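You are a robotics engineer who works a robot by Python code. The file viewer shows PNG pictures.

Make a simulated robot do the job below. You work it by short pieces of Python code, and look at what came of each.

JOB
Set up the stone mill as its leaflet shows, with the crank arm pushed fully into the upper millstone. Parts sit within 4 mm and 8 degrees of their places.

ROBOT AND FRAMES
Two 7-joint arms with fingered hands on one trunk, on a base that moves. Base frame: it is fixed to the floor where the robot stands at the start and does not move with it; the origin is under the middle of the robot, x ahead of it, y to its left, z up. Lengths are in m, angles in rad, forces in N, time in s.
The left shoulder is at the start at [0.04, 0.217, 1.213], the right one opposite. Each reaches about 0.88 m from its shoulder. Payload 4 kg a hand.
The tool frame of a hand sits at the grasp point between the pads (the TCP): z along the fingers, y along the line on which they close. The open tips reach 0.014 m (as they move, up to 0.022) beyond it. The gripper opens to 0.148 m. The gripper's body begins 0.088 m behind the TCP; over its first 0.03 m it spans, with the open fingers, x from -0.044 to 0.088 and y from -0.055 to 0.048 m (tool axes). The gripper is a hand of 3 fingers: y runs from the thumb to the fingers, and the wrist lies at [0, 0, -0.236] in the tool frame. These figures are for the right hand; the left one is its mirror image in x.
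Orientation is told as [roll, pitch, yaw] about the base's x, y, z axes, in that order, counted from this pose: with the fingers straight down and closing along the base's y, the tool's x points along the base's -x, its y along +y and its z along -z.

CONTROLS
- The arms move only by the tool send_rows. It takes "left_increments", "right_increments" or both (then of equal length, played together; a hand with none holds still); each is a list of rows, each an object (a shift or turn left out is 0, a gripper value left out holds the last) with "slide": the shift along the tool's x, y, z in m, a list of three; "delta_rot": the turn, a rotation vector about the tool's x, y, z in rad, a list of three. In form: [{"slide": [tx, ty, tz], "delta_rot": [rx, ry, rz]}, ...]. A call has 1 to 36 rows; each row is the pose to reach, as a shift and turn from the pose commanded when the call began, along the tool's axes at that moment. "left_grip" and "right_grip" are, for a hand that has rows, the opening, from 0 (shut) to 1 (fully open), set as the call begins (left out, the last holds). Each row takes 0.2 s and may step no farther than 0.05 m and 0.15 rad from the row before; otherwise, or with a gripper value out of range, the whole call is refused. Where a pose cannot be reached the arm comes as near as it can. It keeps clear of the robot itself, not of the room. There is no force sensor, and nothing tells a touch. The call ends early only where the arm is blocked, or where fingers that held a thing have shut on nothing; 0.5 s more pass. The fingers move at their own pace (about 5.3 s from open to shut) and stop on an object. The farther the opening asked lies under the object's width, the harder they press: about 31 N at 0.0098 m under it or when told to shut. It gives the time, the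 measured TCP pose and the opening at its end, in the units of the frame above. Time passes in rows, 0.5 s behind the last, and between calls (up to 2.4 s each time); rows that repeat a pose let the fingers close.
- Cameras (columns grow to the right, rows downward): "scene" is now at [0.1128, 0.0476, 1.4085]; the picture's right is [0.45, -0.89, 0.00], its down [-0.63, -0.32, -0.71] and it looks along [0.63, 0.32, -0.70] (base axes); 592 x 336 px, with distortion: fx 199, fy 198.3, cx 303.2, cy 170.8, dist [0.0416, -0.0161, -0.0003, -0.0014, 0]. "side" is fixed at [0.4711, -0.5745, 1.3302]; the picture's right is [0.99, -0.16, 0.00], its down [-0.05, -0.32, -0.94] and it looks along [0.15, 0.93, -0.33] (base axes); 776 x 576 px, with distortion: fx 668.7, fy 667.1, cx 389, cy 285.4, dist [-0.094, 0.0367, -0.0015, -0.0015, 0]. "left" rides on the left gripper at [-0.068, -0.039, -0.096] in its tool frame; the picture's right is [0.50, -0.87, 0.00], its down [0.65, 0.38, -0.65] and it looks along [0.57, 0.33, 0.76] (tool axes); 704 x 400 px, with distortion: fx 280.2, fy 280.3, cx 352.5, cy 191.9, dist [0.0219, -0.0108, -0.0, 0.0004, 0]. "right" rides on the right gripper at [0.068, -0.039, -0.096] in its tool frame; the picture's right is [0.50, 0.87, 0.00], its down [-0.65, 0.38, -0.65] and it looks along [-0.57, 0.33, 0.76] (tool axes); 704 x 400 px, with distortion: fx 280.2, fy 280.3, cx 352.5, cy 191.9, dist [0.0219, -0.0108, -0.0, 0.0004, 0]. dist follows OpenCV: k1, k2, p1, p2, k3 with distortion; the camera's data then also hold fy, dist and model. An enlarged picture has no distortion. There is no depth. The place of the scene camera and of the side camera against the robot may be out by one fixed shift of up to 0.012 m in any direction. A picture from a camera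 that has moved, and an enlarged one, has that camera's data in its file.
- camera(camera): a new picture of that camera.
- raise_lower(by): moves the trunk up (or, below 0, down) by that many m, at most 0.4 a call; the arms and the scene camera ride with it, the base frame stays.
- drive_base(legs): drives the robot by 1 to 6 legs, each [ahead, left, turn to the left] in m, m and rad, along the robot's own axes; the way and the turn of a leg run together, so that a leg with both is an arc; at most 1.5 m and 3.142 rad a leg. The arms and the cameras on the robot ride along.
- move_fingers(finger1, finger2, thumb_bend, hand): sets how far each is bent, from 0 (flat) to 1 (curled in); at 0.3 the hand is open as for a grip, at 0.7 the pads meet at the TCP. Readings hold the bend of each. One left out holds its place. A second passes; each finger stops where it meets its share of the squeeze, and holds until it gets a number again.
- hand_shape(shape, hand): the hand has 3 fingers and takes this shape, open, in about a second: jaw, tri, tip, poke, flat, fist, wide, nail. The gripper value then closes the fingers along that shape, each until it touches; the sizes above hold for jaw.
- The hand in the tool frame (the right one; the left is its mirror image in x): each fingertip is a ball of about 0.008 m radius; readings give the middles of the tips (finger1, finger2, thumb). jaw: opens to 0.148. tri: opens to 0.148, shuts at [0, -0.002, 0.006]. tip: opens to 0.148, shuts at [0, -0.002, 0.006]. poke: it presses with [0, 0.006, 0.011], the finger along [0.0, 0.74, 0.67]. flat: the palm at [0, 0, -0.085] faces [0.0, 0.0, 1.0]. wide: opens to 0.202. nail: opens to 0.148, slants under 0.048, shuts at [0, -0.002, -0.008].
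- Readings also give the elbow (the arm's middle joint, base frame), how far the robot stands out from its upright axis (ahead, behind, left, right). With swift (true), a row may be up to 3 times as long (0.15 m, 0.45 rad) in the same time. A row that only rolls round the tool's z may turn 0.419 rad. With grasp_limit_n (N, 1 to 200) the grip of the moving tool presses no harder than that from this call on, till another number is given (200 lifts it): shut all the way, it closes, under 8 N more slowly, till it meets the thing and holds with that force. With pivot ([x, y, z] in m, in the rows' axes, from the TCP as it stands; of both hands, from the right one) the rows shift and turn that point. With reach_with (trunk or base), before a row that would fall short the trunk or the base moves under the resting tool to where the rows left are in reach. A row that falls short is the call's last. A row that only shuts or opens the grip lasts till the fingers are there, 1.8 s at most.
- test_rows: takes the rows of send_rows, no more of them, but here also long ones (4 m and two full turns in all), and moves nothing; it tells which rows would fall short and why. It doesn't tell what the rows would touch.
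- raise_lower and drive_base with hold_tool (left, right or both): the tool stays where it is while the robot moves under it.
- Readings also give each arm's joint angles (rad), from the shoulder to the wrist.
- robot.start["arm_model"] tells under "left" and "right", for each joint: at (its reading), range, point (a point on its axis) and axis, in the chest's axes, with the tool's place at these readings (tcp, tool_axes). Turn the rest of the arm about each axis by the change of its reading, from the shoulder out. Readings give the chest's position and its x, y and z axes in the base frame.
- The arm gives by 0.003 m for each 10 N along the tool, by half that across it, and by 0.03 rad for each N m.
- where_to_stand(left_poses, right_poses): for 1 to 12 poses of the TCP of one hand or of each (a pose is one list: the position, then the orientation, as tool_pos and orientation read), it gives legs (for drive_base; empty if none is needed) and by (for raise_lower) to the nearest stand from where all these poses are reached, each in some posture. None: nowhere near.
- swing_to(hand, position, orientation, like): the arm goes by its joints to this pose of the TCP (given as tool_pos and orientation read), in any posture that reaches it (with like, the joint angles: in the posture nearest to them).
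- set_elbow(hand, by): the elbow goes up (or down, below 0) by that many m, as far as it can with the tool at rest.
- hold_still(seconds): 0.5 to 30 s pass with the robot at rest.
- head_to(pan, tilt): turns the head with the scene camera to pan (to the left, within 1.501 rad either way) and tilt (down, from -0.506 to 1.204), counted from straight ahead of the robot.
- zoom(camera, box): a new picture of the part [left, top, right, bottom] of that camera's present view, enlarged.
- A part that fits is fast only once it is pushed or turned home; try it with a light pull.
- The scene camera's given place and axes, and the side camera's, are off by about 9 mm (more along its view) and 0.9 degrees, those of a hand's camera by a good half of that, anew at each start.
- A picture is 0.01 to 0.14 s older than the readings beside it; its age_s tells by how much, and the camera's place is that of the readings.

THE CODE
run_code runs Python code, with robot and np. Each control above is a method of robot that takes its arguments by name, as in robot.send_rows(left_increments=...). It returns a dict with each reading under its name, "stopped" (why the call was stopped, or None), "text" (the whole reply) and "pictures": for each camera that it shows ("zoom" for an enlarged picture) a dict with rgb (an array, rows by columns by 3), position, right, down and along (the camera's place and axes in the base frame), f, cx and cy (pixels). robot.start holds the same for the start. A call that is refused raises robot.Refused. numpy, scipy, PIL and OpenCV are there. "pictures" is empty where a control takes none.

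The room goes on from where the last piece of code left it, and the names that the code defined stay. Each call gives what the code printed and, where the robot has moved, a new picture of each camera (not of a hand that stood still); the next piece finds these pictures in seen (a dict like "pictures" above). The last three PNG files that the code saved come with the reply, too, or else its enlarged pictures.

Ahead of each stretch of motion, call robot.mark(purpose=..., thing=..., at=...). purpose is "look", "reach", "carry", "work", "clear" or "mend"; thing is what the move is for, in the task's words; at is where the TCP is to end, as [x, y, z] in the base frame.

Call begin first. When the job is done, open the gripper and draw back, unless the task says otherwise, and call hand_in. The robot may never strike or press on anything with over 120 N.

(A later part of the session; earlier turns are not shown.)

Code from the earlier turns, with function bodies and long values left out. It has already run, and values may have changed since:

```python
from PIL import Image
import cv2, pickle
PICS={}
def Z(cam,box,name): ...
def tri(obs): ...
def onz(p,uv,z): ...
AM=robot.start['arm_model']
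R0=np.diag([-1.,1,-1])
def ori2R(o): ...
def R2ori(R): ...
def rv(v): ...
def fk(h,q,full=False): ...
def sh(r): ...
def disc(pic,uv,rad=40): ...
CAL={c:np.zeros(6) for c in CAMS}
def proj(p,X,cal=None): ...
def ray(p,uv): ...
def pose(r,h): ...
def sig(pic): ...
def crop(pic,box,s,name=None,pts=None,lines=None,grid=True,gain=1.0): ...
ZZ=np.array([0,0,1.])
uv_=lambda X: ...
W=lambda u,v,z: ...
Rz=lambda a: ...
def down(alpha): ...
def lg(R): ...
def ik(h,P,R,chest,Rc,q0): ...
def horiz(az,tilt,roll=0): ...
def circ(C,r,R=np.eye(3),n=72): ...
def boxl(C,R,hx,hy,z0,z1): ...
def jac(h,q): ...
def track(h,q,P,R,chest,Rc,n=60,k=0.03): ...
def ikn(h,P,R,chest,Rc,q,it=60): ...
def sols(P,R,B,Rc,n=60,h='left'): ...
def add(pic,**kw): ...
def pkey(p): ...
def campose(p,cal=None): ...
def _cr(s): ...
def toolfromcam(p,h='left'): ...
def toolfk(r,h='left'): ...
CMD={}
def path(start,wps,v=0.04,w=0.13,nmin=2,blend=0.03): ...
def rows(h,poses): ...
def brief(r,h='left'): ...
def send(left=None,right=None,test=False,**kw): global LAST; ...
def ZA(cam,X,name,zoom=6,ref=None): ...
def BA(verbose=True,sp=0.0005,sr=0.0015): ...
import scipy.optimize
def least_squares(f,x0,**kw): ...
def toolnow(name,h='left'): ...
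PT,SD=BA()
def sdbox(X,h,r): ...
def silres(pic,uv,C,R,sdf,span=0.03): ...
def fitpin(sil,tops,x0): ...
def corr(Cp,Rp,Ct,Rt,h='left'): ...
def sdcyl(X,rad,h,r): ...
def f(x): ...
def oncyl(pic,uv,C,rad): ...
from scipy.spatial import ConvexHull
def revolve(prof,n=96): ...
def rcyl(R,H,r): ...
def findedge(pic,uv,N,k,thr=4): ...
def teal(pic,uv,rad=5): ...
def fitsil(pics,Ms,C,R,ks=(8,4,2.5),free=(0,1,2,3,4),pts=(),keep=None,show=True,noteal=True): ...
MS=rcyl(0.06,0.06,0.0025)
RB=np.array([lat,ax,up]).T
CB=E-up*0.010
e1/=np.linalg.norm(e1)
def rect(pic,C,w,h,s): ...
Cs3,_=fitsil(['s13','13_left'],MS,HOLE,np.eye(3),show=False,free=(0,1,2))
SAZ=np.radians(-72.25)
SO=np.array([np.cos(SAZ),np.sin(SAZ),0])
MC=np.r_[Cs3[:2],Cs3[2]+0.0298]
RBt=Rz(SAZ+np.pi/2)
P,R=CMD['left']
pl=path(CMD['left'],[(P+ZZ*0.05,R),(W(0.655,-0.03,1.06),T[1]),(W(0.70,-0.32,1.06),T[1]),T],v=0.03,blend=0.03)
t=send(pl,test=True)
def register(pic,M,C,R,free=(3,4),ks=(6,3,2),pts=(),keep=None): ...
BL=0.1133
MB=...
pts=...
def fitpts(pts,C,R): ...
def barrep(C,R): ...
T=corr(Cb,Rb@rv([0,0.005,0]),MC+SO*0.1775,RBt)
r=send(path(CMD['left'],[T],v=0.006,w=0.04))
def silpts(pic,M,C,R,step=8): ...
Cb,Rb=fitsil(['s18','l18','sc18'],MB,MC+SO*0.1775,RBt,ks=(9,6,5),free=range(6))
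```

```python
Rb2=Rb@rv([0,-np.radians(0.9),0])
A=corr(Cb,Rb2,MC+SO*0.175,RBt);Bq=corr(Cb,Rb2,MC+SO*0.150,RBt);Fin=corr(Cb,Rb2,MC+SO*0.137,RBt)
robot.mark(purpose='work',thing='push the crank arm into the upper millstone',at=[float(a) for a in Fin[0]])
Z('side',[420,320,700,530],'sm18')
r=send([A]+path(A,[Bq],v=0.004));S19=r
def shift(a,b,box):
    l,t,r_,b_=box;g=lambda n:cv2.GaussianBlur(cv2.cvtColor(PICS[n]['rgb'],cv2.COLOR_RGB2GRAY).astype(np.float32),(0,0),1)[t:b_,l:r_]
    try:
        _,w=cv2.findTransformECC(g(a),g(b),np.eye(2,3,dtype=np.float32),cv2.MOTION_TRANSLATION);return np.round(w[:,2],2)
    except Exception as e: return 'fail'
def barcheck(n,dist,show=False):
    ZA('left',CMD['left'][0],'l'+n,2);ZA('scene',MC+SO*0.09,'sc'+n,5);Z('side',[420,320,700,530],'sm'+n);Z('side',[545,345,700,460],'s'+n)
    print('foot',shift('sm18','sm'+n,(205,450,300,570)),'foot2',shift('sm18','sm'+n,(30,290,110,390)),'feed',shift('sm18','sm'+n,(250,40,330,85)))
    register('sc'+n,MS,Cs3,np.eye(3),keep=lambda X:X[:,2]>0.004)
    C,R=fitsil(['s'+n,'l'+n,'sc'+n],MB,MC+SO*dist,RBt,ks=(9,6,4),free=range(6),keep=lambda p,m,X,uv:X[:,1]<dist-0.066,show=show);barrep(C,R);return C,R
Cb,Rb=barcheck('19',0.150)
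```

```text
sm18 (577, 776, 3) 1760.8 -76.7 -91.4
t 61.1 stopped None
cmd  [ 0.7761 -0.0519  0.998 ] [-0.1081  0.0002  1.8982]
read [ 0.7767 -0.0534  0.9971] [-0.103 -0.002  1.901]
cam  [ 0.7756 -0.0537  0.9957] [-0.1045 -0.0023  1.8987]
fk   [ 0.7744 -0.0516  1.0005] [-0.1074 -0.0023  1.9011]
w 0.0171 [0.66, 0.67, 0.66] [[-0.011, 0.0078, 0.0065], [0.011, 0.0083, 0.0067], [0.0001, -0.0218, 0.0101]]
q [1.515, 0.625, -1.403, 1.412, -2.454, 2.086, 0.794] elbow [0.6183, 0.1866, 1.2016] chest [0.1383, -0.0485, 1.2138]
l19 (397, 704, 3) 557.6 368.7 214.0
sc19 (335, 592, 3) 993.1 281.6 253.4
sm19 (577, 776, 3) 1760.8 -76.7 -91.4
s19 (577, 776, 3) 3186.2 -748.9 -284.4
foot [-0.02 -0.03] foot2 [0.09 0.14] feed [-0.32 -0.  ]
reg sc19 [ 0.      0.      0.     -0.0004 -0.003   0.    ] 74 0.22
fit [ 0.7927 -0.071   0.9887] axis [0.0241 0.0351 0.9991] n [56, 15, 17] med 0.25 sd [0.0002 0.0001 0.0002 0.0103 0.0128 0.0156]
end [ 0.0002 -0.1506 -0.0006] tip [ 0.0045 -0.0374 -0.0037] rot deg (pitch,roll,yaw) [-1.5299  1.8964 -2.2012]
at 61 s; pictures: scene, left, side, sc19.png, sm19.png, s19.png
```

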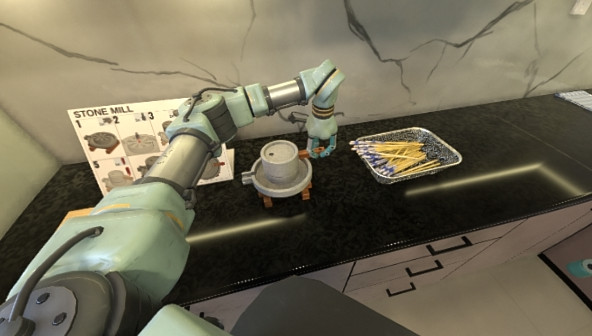

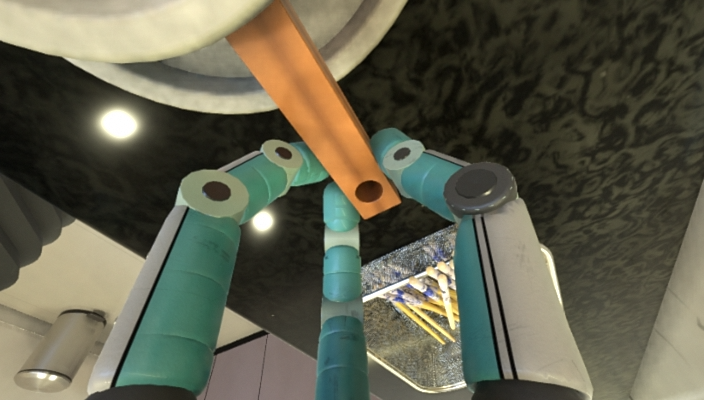

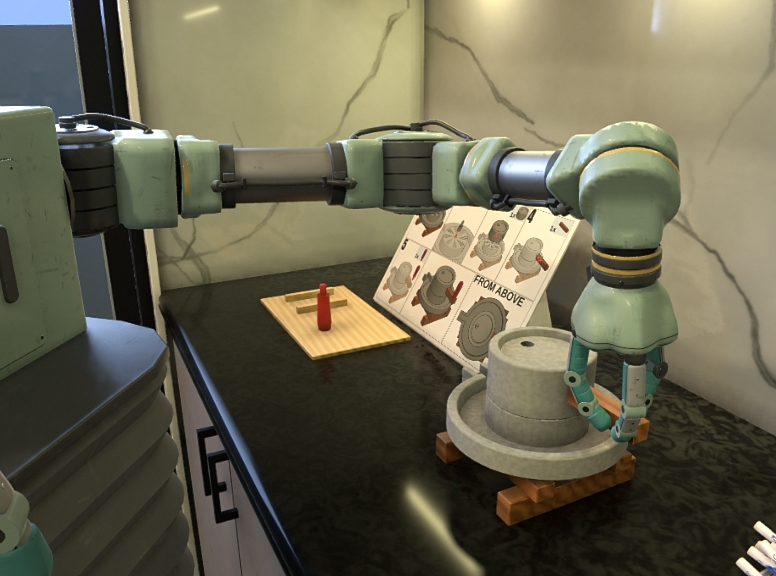

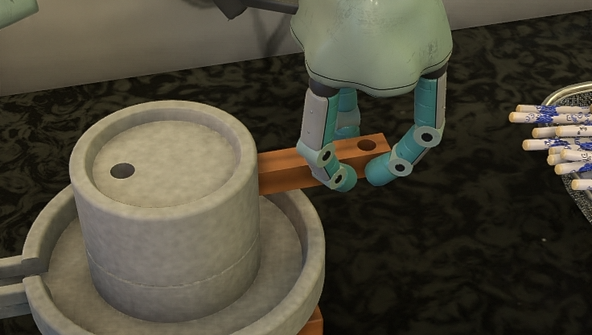

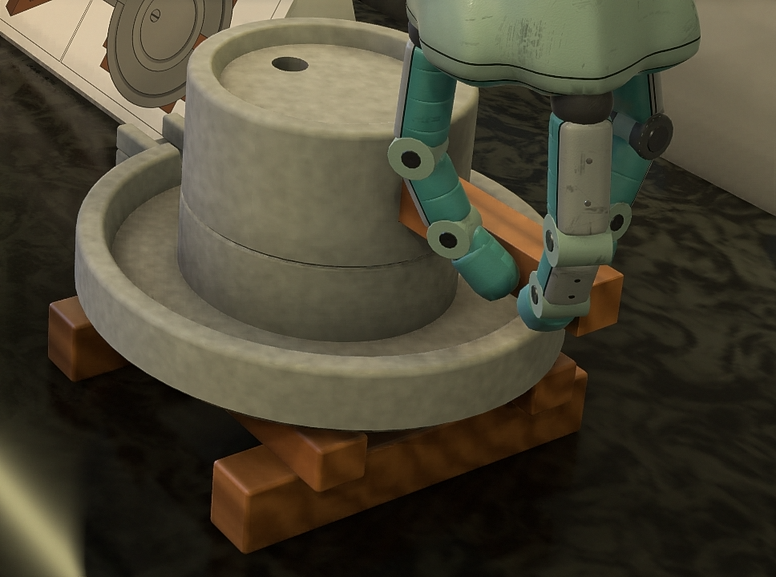

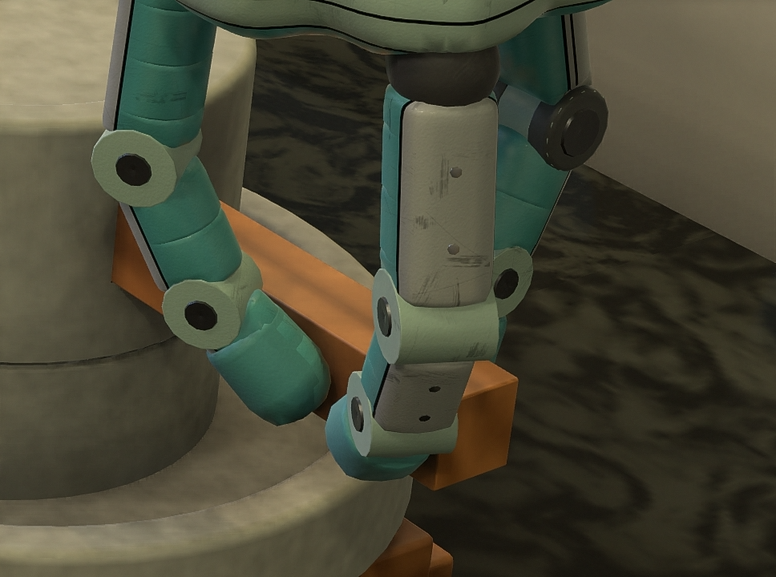

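```python
P,R=CMD['left']
r=send(path(CMD['left'],[(P-SO*0.015+ZZ*0.0004,R)],v=0.003));S20=r
def barcheck(n,dist,show=False):
    ZA('left',CMD['left'][0],'l'+n,2);ZA('scene',MC+SO*0.09,'sc'+n,5);Z('side',[420,320,700,530],'sm'+n);Z('side',[545,345,700,460],'s'+n)
    print('foot',shift('sm18','sm'+n,(205,450,300,570)),'foot2',shift('sm18','sm'+n,(30,290,110,390)),'feed',shift('sm18','sm'+n,(250,40,330,85)),'inhand',shift('l18_full','l'+n+'_full',(350,172,392,212)))
    register('sc'+n,MS,Cs3,np.eye(3),keep=lambda X:X[:,2]>0.004)
    C,R=fitsil(['s'+n,'l'+n,'sc'+n],MB,MC+SO*dist,RBt,ks=(12,8,6,4),free=range(3),keep=lambda p,m,X,uv:X[:,1]<dist-0.066,show=show);barrep(C,R);return C,R
Cb,Rb=barcheck('20',0.137)
```

```text
t 62.8 stopped None
cmd  [ 0.7716 -0.0377  0.9984] [-0.1081  0.0002  1.8982]
read [ 0.7731 -0.0398  0.9975] [-0.106 -0.003  1.897]
cam  [ 0.7725 -0.0411  0.9971] [-0.1044 -0.0014  1.8961]
fk   [ 0.7693 -0.0392  1.0005] [-0.1072 -0.0007  1.8984]
w 0.017 [0.66, 0.67, 0.66] [[-0.011, 0.0078, 0.0065], [0.011, 0.0083, 0.0067], [0.0001, -0.0218, 0.0101]]
q [1.511, 0.667, -1.4, 1.466, -2.449, 2.087, 0.803] elbow [0.6162, 0.2002, 1.2023] chest [0.1385, -0.0493, 1.2138]
l20 (397, 704, 3) 557.6 376.6 221.7
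sc20 (335, 592, 3) 993.1 286.7 253.4
sm20 (577, 776, 3) 1760.8 -76.7 -91.4
s20 (577, 776, 3) 3186.2 -748.9 -284.4
foot [ 0.01 -0.01] foot2 [0.14 0.14] feed [-0.35 -0.02] inhand [0.46 0.13]
reg sc20 [ 0.      0.      0.     -0.0005 -0.0035  0.    ] 74 0.23
fit [ 0.7873 -0.0594  0.9899] axis [0. 0. 1.] n [47, 53, 10] med 0.52 sd [0.0001 0.0001 0.0001]
end [-0.0015 -0.1378  0.0006] tip [-0.0015 -0.0245  0.0006] rot deg (pitch,roll,yaw) [0. 0. 0.]
at 63 s; pictures: scene, left, side, sc20.png, sm20.png, s20.png
```

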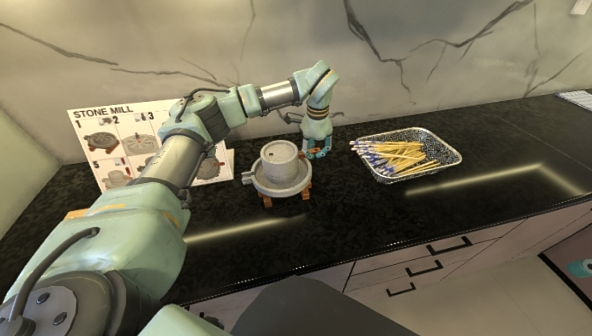

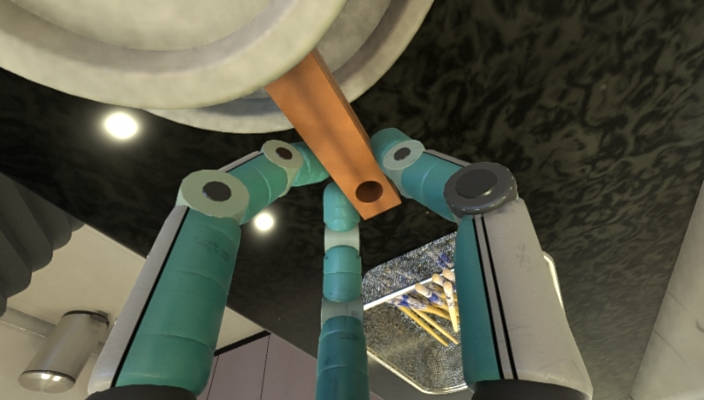

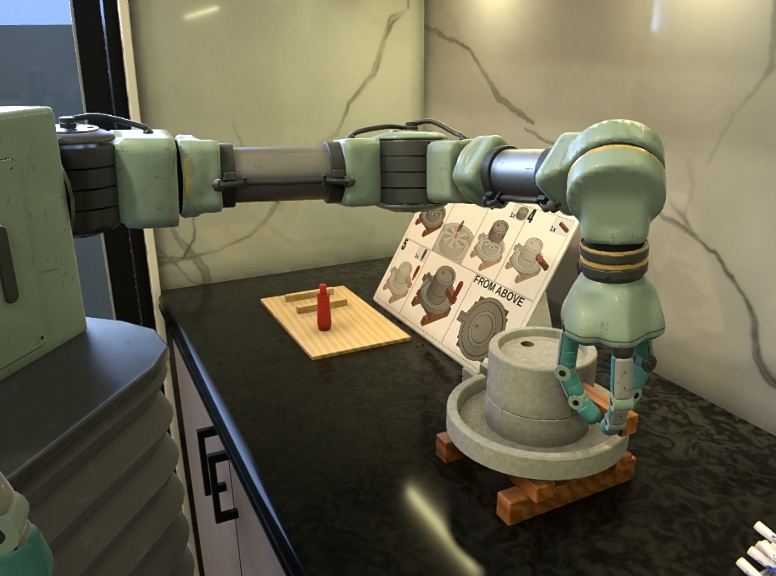

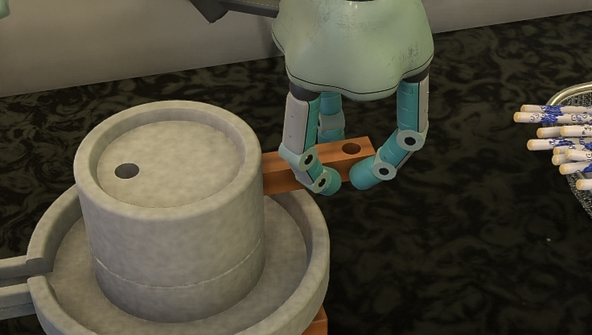

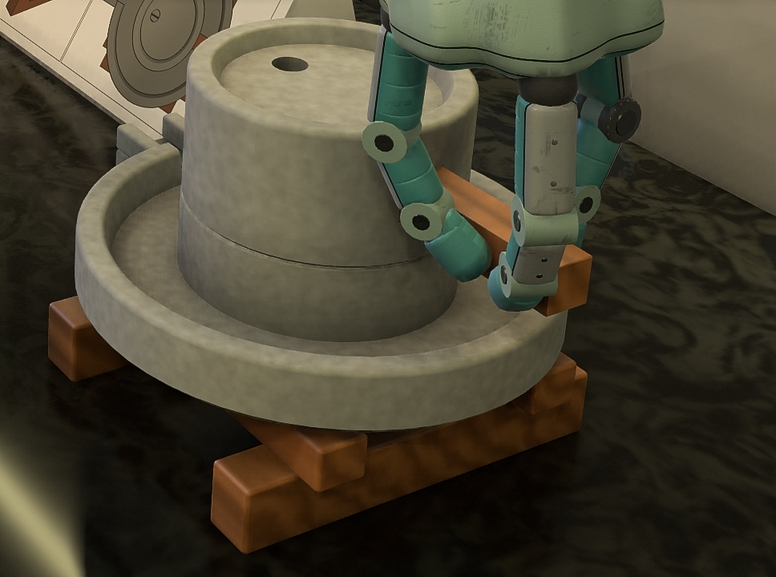

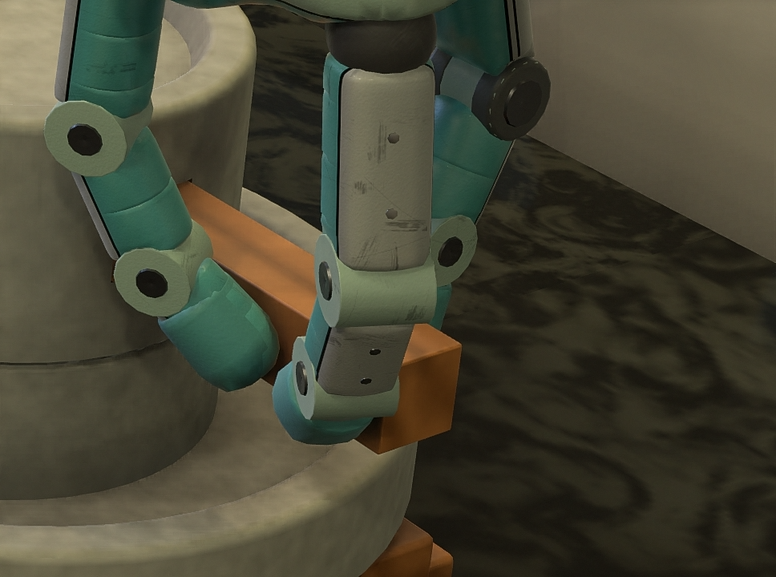

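```python
for n,uv in [('s18',(630,437)),('s19',(518,377)),('s20',(461,343.5))]: print(n,RBt.T@(onz(n,uv,MC[2]+0.01)-MC))
P,R=CMD['left']
r=send([(P-SO*0.001,R),(P-SO*0.002,R),(P-SO*0.003,R)]);S21=r
Cb,Rb=barcheck('21',0.137)
print('end shift px',shift('s20','s21',(425,325,480,445)),'stone',shift('s20','s21',(0,90,45,150)),shift('sm20','sm21',(170,10,330,140)))
```

```text
s18 [ 0.011  -0.1769  0.01  ]
s19 [ 0.0091 -0.1516  0.01  ]
s20 [ 0.009  -0.1372  0.01  ]
t 63.7 stopped None
cmd  [ 0.7706 -0.0348  0.9984] [-0.1081  0.0002  1.8982]
read [ 0.7711 -0.0382  0.998 ] [-0.105  0.     1.895]
cam  [ 0.7712 -0.0369  0.9964] [-0.1045 -0.0012  1.8955]
fk   [ 0.7674 -0.0393  0.9998] [-0.1068  0.0015  1.8959]
w 0.0169 [0.67, 0.66, 0.66] [[-0.0121, 0.0065, 0.0071], [0.011, 0.0083, 0.0067], [0.0001, -0.0218, 0.0101]]
q [1.511, 0.674, -1.398, 1.473, -2.447, 2.086, 0.801] elbow [0.6134, 0.2035, 1.199] chest [0.137, -0.0515, 1.2125]
l21 (397, 704, 3) 557.6 374.6 214.0
sc21 (335, 592, 3) 993.1 286.7 253.4
sm21 (577, 776, 3) 1760.8 -76.7 -91.4
s21 (577, 776, 3) 3186.2 -748.9 -284.4
foot [ 0. -0.] foot2 [0.1  0.15] feed [-2.45 -1.14] inhand [1.15 0.32]
reg sc21 [ 0.      0.      0.     -0.0002 -0.0007  0.    ] 75 0.21
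fit [ 0.7872 -0.0577  0.99  ] axis [0. 0. 1.] n [49, 37, 11] med 0.97 sd [0.0001 0.0001 0.0001]
end [-0.001  -0.1362  0.0007] tip [-0.001  -0.0229  0.0007] rot deg (pitch,roll,yaw) [0. 0. 0.]
end shift px [-4.36 -5.3 ] stone [-5.   -3.15] [-1.06 -0.98]
at 64 s; pictures: scene, side, sc21.png, sm21.png, s21.png
```

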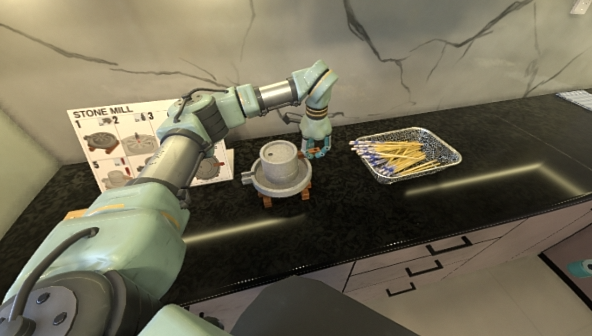

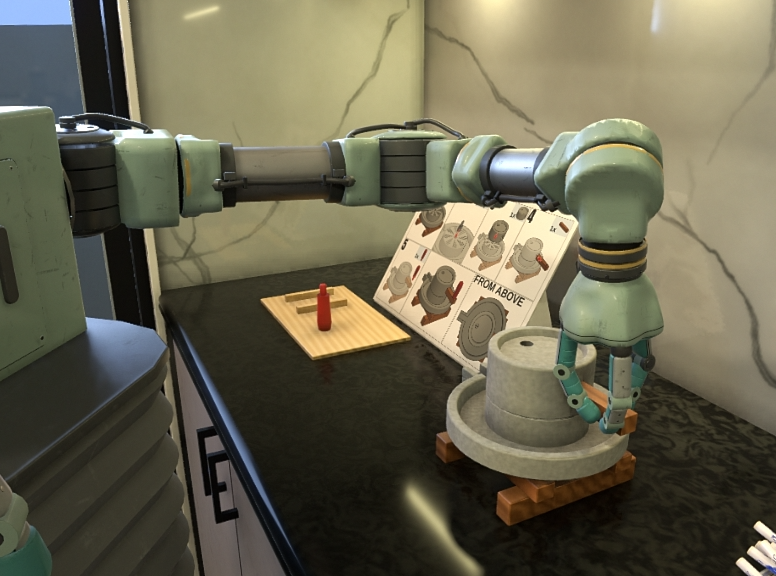

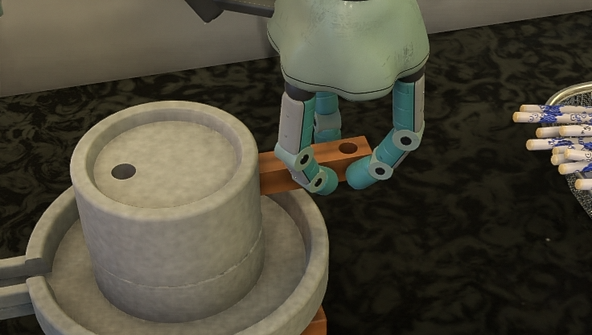

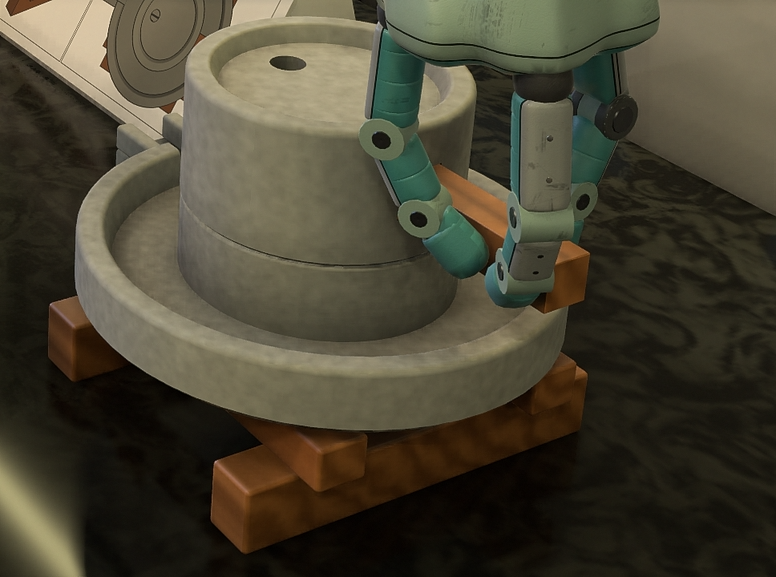

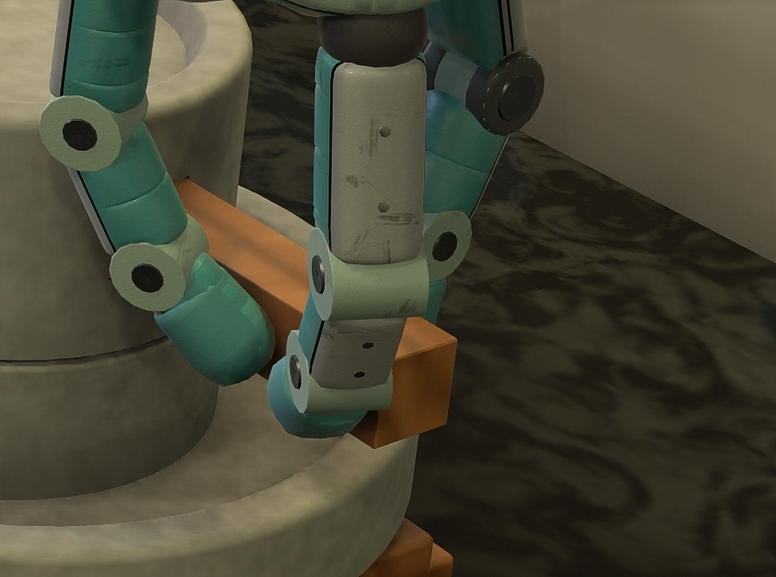

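```python
P,R=CMD['left']
robot.mark(purpose='work',thing='light pull on the crank arm to check its fit',at=[float(a) for a in P+SO*0.006])
r=send([(P+SO*0.002,R),(P+SO*0.004,R),(P+SO*0.006,R)]);S22=r
Cb,Rb=barcheck('22',0.138)
print('end shift px',shift('s20','s22',(425,325,480,445)),'stone',shift('s20','s22',(0,90,35,150)),shift('s20','s22',(200,0,270,120)),shift('s20','s21',(200,0,270,120)))
Image.fromarray(rect('l2a',PT['lf_a']+e1*0.015,0.16,0.12,0.00016)).save('a.png')
```

```text
t 64.8 stopped None
cmd  [ 0.7725 -0.0405  0.9984] [-0.1081  0.0002  1.8982]
read [ 0.7737 -0.0404  0.9971] [-0.103 -0.004  1.902]
cam  [ 0.7736 -0.0405  0.9969] [-0.1022 -0.0034  1.9024]
fk   [ 0.7703 -0.0395  0.9997] [-0.1071 -0.0024  1.8997]
w 0.0167 [0.67, 0.67, 0.66] [[-0.0121, 0.0065, 0.0071], [0.011, 0.0083, 0.0067], [0.0001, -0.0218, 0.0101]]
q [1.513, 0.66, -1.403, 1.454, -2.449, 2.087, 0.799] elbow [0.6186, 0.1987, 1.2018] chest [0.138, -0.0484, 1.213]
l22 (397, 704, 3) 557.6 374.6 208.1
sc22 (335, 592, 3) 993.1 281.6 253.4
sm22 (577, 776, 3) 1760.8 -76.7 -91.4
s22 (577, 776, 3) 3186.2 -748.9 -284.4
foot [-0.02 -0.03] foot2 [0.11 0.14] feed [-2.77 -1.34] inhand [ 1.16 -0.44]
reg sc22 [ 0.      0.      0.     -0.0001 -0.0012  0.    ] 75 0.24
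fit [ 0.7884 -0.0587  0.9893] axis [0. 0. 1.] n [46, 50, 13] med 0.5 sd [0.     0.0001 0.0001]
end [-0.0002 -0.1375  0.    ] tip [-0.0002 -0.0242  0.    ] rot deg (pitch,roll,yaw) [0. 0. 0.]
end shift px [ 2.64 -0.2 ] stone [-1.08 -2.39] [-3.97  0.24] [-4.39 -3.9 ]
at 65 s; pictures: scene, side, sm22.png, s22.png, a.png
```

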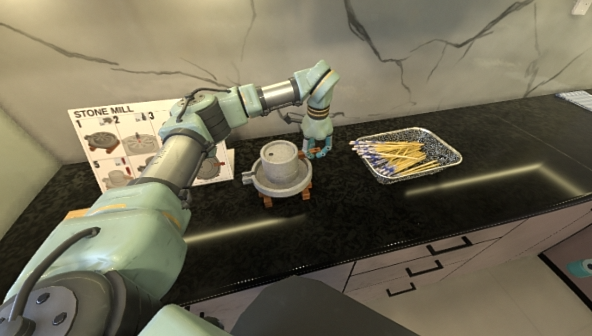

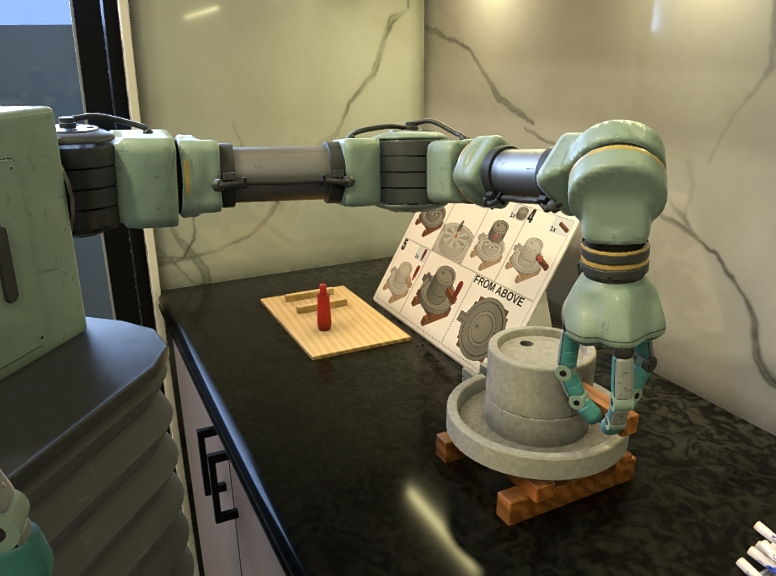

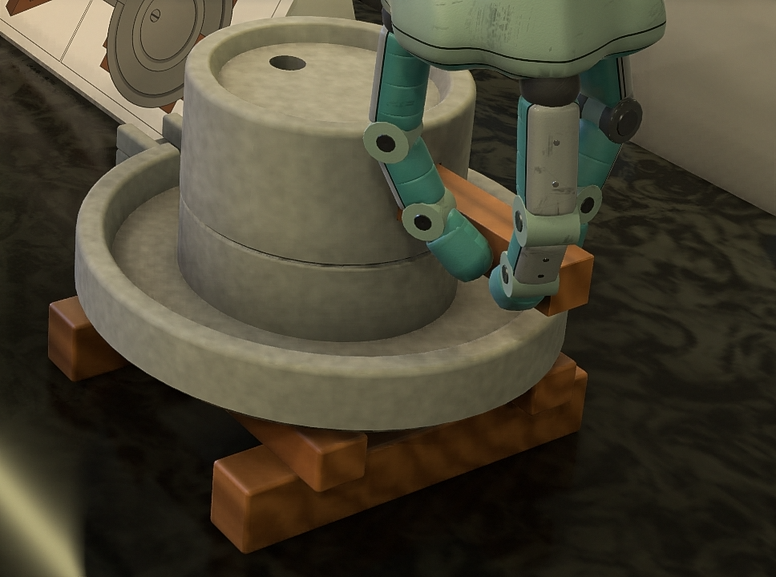

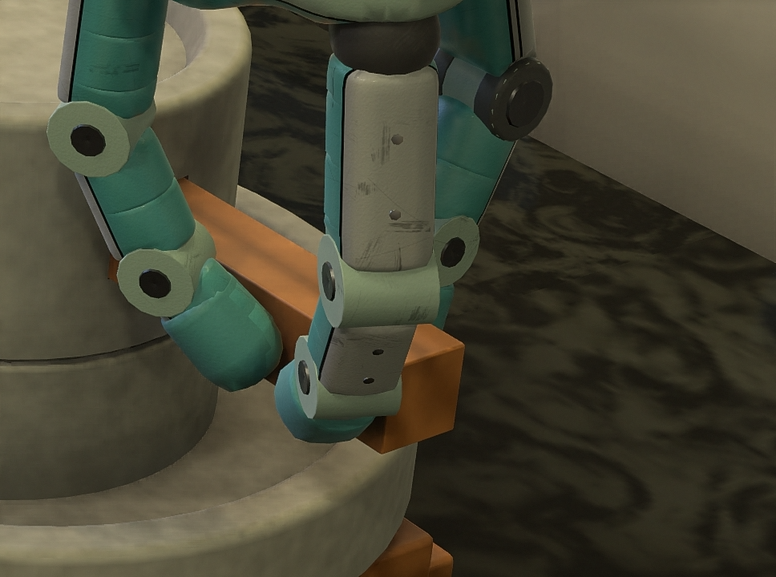

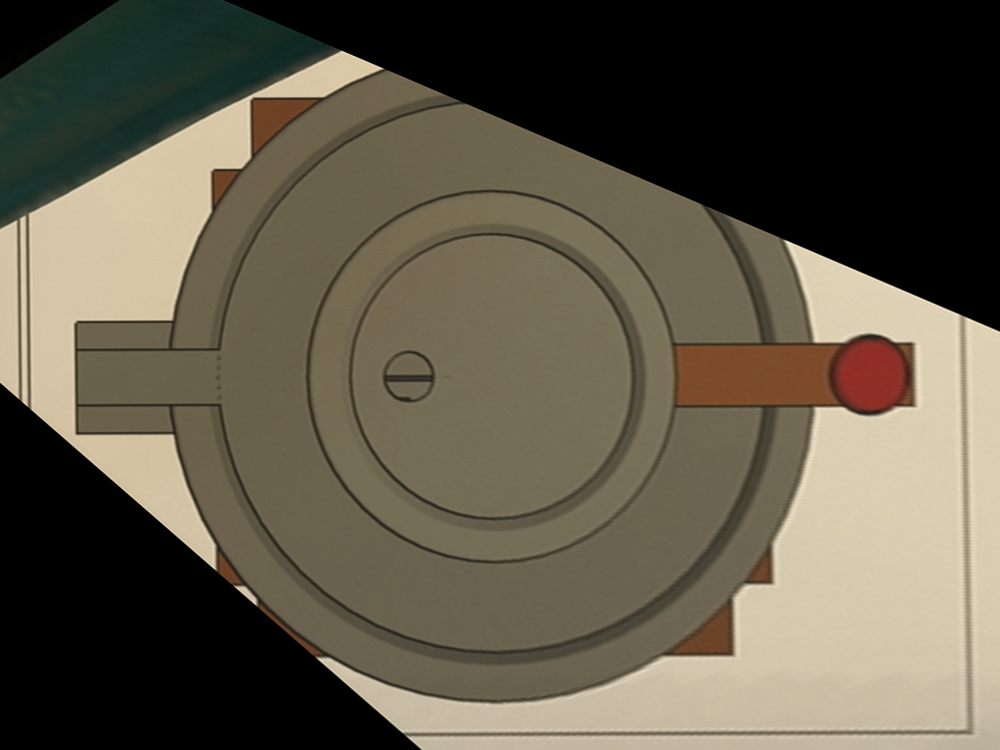

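```python
P,R=CMD['left']
robot.mark(purpose='work',thing='push the crank arm fully into the upper millstone',at=[float(a) for a in P-SO*0.008])
r=send([(P-SO*d,R) for d in (0.002,0.004,0.006,0.007,0.008)]);S23=r
Cb,Rb=barcheck('23',0.136)
print('end shift px',shift('s21','s23',(425,325,480,445)),'feed',shift('sm21','sm23',(250,40,330,85)))
```

```text
t 66.2 stopped None
cmd  [ 0.77   -0.0329  0.9984] [-0.1081  0.0002  1.8982]
read [ 0.7712 -0.038   0.9964] [-0.105  0.002  1.893]
cam  [ 0.7717 -0.038   0.9962] [-0.1057  0.0025  1.8916]
fk   [ 0.7679 -0.0375  1.0007] [-0.1098  0.0033  1.8914]
w 0.0165 [0.67, 0.67, 0.66] [[-0.0121, 0.0065, 0.0071], [0.011, 0.0083, 0.0067], [0.0001, -0.0218, 0.0101]]
q [1.51, 0.679, -1.398, 1.482, -2.447, 2.082, 0.803] elbow [0.6153, 0.205, 1.1987] chest [0.138, -0.0506, 1.2137]
l23 (397, 704, 3) 557.6 380.6 223.7
sc23 (335, 592, 3) 993.1 286.7 253.4
sm23 (577, 776, 3) 1760.8 -76.7 -91.4
s23 (577, 776, 3) 3186.2 -748.9 -284.4
foot [ 0.   -0.01] foot2 [0.09 0.12] feed [-3.4  -1.69] inhand [1.87 0.31]
reg sc23 [ 0.      0.      0.      0.0001 -0.0001  0.    ] 75 0.25
fit [ 0.7873 -0.0564  0.9893] axis [0. 0. 1.] n [46, 51, 10] med 0.75 sd [0.0001 0.0001 0.0001]
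end [-0.0006 -0.135  -0.    ] tip [-0.0006 -0.0217 -0.    ] rot deg (pitch,roll,yaw) [0. 0. 0.]
end shift px [-3.24  0.74] feed [-0.94 -0.56]
at 66 s; pictures: scene, side, sc23.png, sm23.png, s23.png
```

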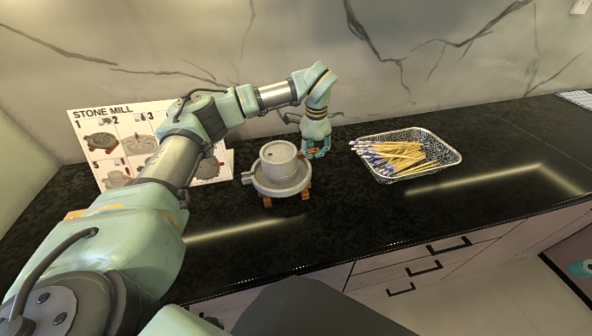

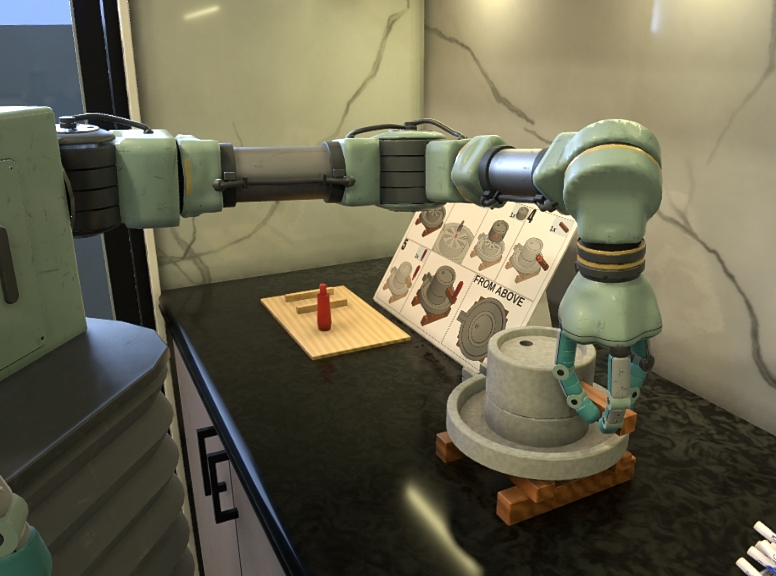

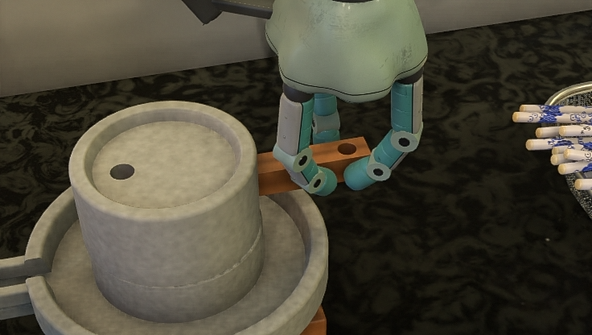

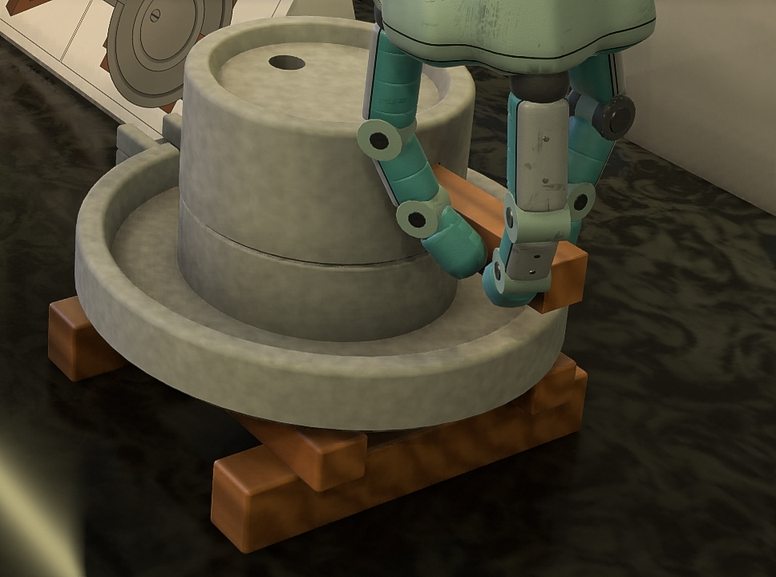

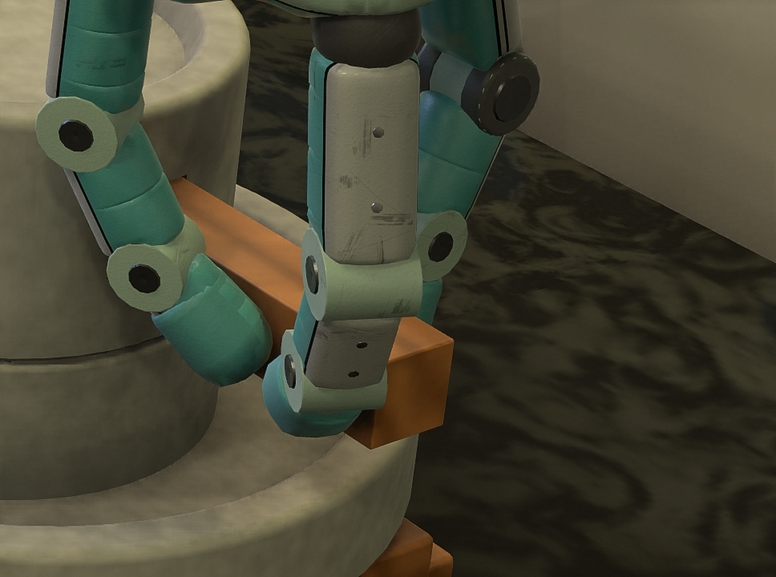

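```python
print(S23['text'])
def track(h,q,P,R,chest,Rc,n=60):
    q=np.array(q,float);rg=np.array(AM[h]['range']);Pl=Rc.T@(P-chest);Rl=Rc.T@R;p0,r0,_,_=jac(h,q);w=lg(Rl@r0.T);Q=[]
    for s in np.r_[np.linspace(0,1,n),np.ones(5)]:
        p,r,J,pts=jac(h,q);e=np.r_[p0+s*(Pl-p0)-p,lg(rv(w*s)@r0@r.T)]
        q=np.clip(q+J.T@np.linalg.solve(J@J.T+1e-5*np.eye(6),e),rg[:,0],rg[:,1]);Q.append(q)
    p,r,J,pts=jac(h,q);Q=np.array(Q)
    return q,np.linalg.norm(p-Pl),Rc@pts[3]+chest,np.abs(Q[:,5]).min()
hd2=np.radians(24);B2=np.array([0.1354,-0.0456,1.212]);Rc2=Rz(hd2);HX=Rc2[:,0];HY=Rc2[:,1]
HT=PT['h_top'];HO=np.r_[(B2+HX*0.45)[:2],1.13]
RLh=rv(-HX*np.pi/2)@down(125);RRh=rv(HX*np.pi/2)@Rz(hd2+0.5)@R0
print(RLh[:,2],RRh[:,2],HY)
q=S23['left_joint angles']
for n,P,R in [('pick',HT,down(125)),('up',HT+ZZ*0.12,down(125)),('ho',HO+HY*0.03,RLh)]:
    q,e,el,m=track('left',q,P,R,B2,Rc2);print(n,np.round(q,2),round(e,4),uv_(el),m)
q=S23['right_joint angles']
for n,P,R in [('pre',HO-HY*0.09,RRh),('ho',HO-HY*0.03,RRh),('ins',MC+SO*0.121+ZZ*0.09,Rz(hd2+1.0)@R0),('in',MC+SO*0.121+ZZ*0.06,Rz(hd2+1.0)@R0)]:
    q,e,el,m=track('right',q,P,R,B2,Rc2);print(n,np.round(q,2),round(e,4),uv_(el),m)
Z('side',[260,260,389,356],'s_h')
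crop('s_h',(320,120,460,450),3,'a',gain=1.5)
```

```text
time: 66.2
left_tool_pos: [0.7712, -0.038, 0.9964]
left_orientation: [-0.105, 0.002, 1.893]
left_width: 0.0165
left_shape: fingers
left_bend: [0.67, 0.67, 0.66]
left_fingertips: [[-0.0121, 0.0065, 0.0071], [0.011, 0.0083, 0.0067], [0.0001, -0.0218, 0.0101]]
left_joint angles: [1.51, 0.679, -1.398, 1.482, -2.447, 2.082, 0.803]
left_elbow: [0.6153, 0.205, 1.1987]
right_tool_pos: [0.2867, -0.377, 1.1626]
right_orientation: [0.0, 0.003, -0.408]
right_width: 0.1482
right_shape: jaw
right_bend: [0.3, 0.3, 0.3]
right_fingertips: [[0.0711, 0.0408, 0.0058], [-0.0712, 0.0411, 0.0054], [0.0, -0.0824, 0.0055]]
right_joint angles: [2.119, 1.002, -1.389, 2.426, -1.641, 2.169, 2.328]
right_elbow: [0.1422, -0.6042, 1.3316]
left joints allow a turn about the tool's z of: [4.014, -2.443]
trunk travel left (down, up): [-0.383, 0.122]
robot x, y, heading: [0.1354, -0.0457, -0.409]
stands out: [0.63, 0.276, 0.495, 0.577]
chest position: [0.138, -0.0506, 1.2137]
chest axes: [[0.9182, -0.3961, -0.0051], [0.3961, 0.9182, 0.0011], [0.0042, -0.003, 1.0]]
head pan, tilt: [0.471, 0.778]
[ 0.4067 -0.9135 -0.    ] [-0.4067  0.9135 -0.    ] [-0.4067  0.9135  0.    ]
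pick [ 1.43  0.74 -1.4   1.16 -2.34  1.97  0.48] 0.0 [0.3856 0.3907 1.1803] 1.9654377780183603
up [ 1.7   0.72 -1.49  1.11 -2.33  2.2   0.34] 0.0 [0.3898 0.3854 1.2539] 1.9654439998946993
ho [ 0.64  0.51 -0.37  1.92 -1.51  1.28  1.15] 0.0 [0.3215 0.3284 0.9717] 1.2771219616565865
pre [ 0.96  0.95 -0.98  1.87 -0.72  0.92  1.06] 0.0 [ 0.4097 -0.5538  1.0931] 0.863119365957794
ho [ 1.02  0.84 -1.06  1.92 -0.77  0.75  1.2 ] 0.0 [ 0.438  -0.5217  1.0865] 0.7457097058859508
ins [ 1.91  0.56 -1.91  1.19 -1.85  1.88  0.55] 0.0 [ 0.5044 -0.4292  1.3125] 0.745710880998682
in [ 1.86  0.58 -1.9   1.22 -1.86  1.82  0.6 ] 0.0 [ 0.5075 -0.4334  1.2952] 1.8179466093916854
s_h (577, 776, 3) 3997.2 774.8 152.2
at 66 s; pictures: s_h.png, a.png
```

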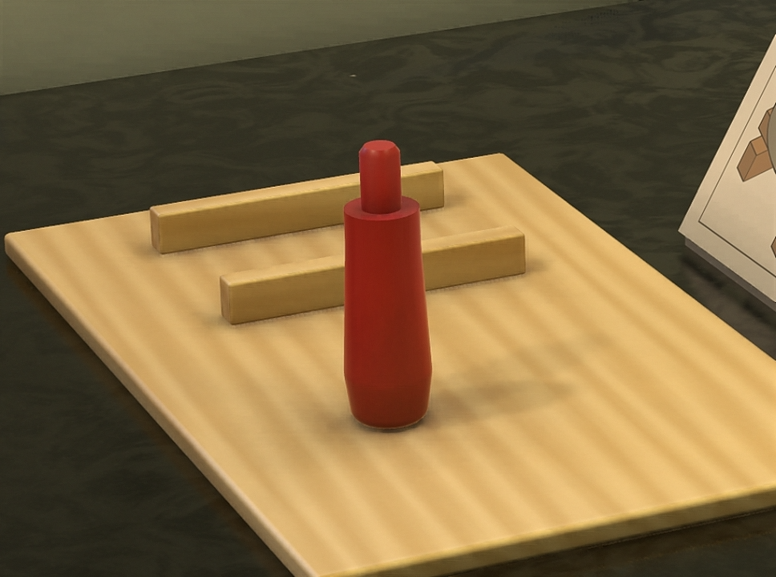

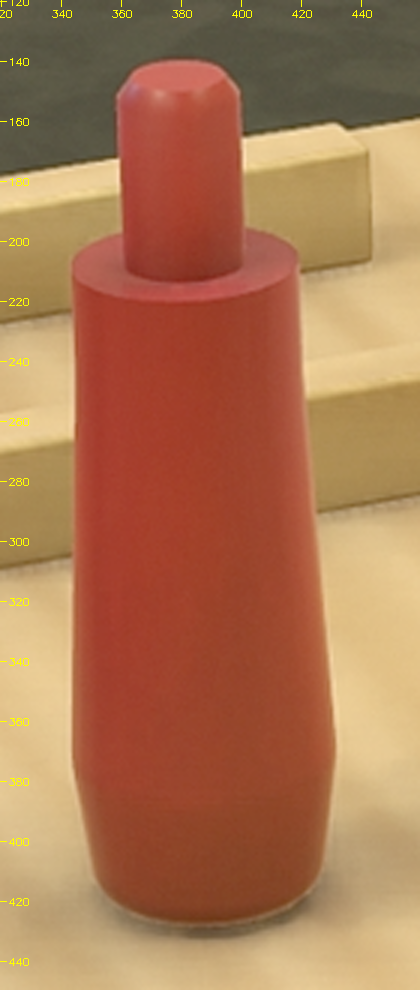

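```python
P,R=CMD['left']
robot.mark(purpose='clear',thing='crank arm',at=[float(a) for a in P+SO*0.01+ZZ*0.065])
r=send([(P+SO*0.0015,R),(P+SO*0.003,R)])
r=robot.move_fingers(finger1=0.63,finger2=0.63,thumb_bend=0.57,hand='left');brief(r)
Cb,Rb=barcheck('24',0.1355)
P,R=CMD['left']
pl=path(CMD['left'],[(P+SO*0.003+ZZ*0.025,R),(P+SO*0.003+ZZ*0.068,down(78))],v=0.012,blend=0.008)
a=toolfromcam(robot.camera(camera='right')['pictures']['right'],'right');print(a[0],CMD['right'][0])
hd1=-0.407;D=Rz(hd1-hd2);B0=np.r_[B2[:2],0]
pr=path(CMD['right'],[(B0+D@(HO-HY*0.10-B0),D@RRh)],v=0.03,w=0.135)
t=send(pl,pr,test=True)
```

```text
t 67.0 stopped None
cmd  [ 0.7709 -0.0358  0.9984] [-0.1081  0.0002  1.8982]
read [ 0.7712 -0.0382  0.9965] [-0.105  0.     1.894]
cam  [ 0.7716 -0.0382  0.9963] [-0.1047  0.0014  1.8938]
fk   [ 0.7686 -0.0381  0.9996] [-0.1084  0.0013  1.8952]
w 0.0165 [0.67, 0.67, 0.66] [[-0.0121, 0.0065, 0.0071], [0.011, 0.0083, 0.0067], [0.0001, -0.0218, 0.0101]]
q [1.511, 0.674, -1.4, 1.475, -2.447, 2.084, 0.803] elbow [0.6157, 0.2033, 1.1996] chest [0.1383, -0.0504, 1.2128]
t 68.2 stopped None
cmd  [ 0.7709 -0.0358  0.9984] [-0.1081  0.0002  1.8982]
read [ 0.7711 -0.0368  0.997 ] [-0.103 -0.005  1.901]
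cam  [ 0.7693 -0.0351  0.9955] [-0.103  -0.0033  1.9003]
fk   [ 0.7691 -0.0361  0.9993] [-0.1064 -0.0027  1.9022]
w 0.0335 [0.63, 0.62, 0.56] [[-0.0182, 0.0112, 0.0056], [0.0181, 0.0107, 0.0059], [-0.0003, -0.0335, 0.0061]]
q [1.511, 0.674, -1.403, 1.471, -2.447, 2.087, 0.805] elbow [0.6157, 0.2033, 1.1996] chest [0.1387, -0.0495, 1.2133]
l24 (397, 704, 3) 557.6 360.9 206.0
sc24 (335, 592, 3) 993.1 281.6 253.4
sm24 (577, 776, 3) 1760.8 -76.7 -91.4
s24 (577, 776, 3) 3186.2 -748.9 -284.4
foot [-0.03 -0.03] foot2 [0.09 0.11] feed [-3.4  -1.66] inhand [2.24 2.62]
reg sc24 [ 0.      0.      0.      0.0001 -0.      0.    ] 74 0.23
fit [ 0.7859 -0.0593  0.9898] axis [0. 0. 1.] n [50, 53, 10] med 1.05 sd [0.0001 0.0001 0.0001]
end [-0.0028 -0.1374  0.0005] tip [-0.0028 -0.0241  0.0005] rot deg (pitch,roll,yaw) [0. 0. 0.]
[ 0.2869 -0.3749  1.1625] [ 0.2887 -0.3727  1.162 ]
14 rows: every row is in reach
left fingertips at the last pose, as now bent (base frame): [[0.757, -0.026, 1.059], [0.769, -0.061, 1.059], [0.806, -0.029, 1.059]]
right fingertips at the last pose, as now bent (base frame): [[0.434, -0.279, 1.133], [0.549, -0.329, 1.2], [0.545, -0.327, 1.058]]
at 68 s; pictures: scene, left, side, sc24.png, sm24.png, s24.png
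```

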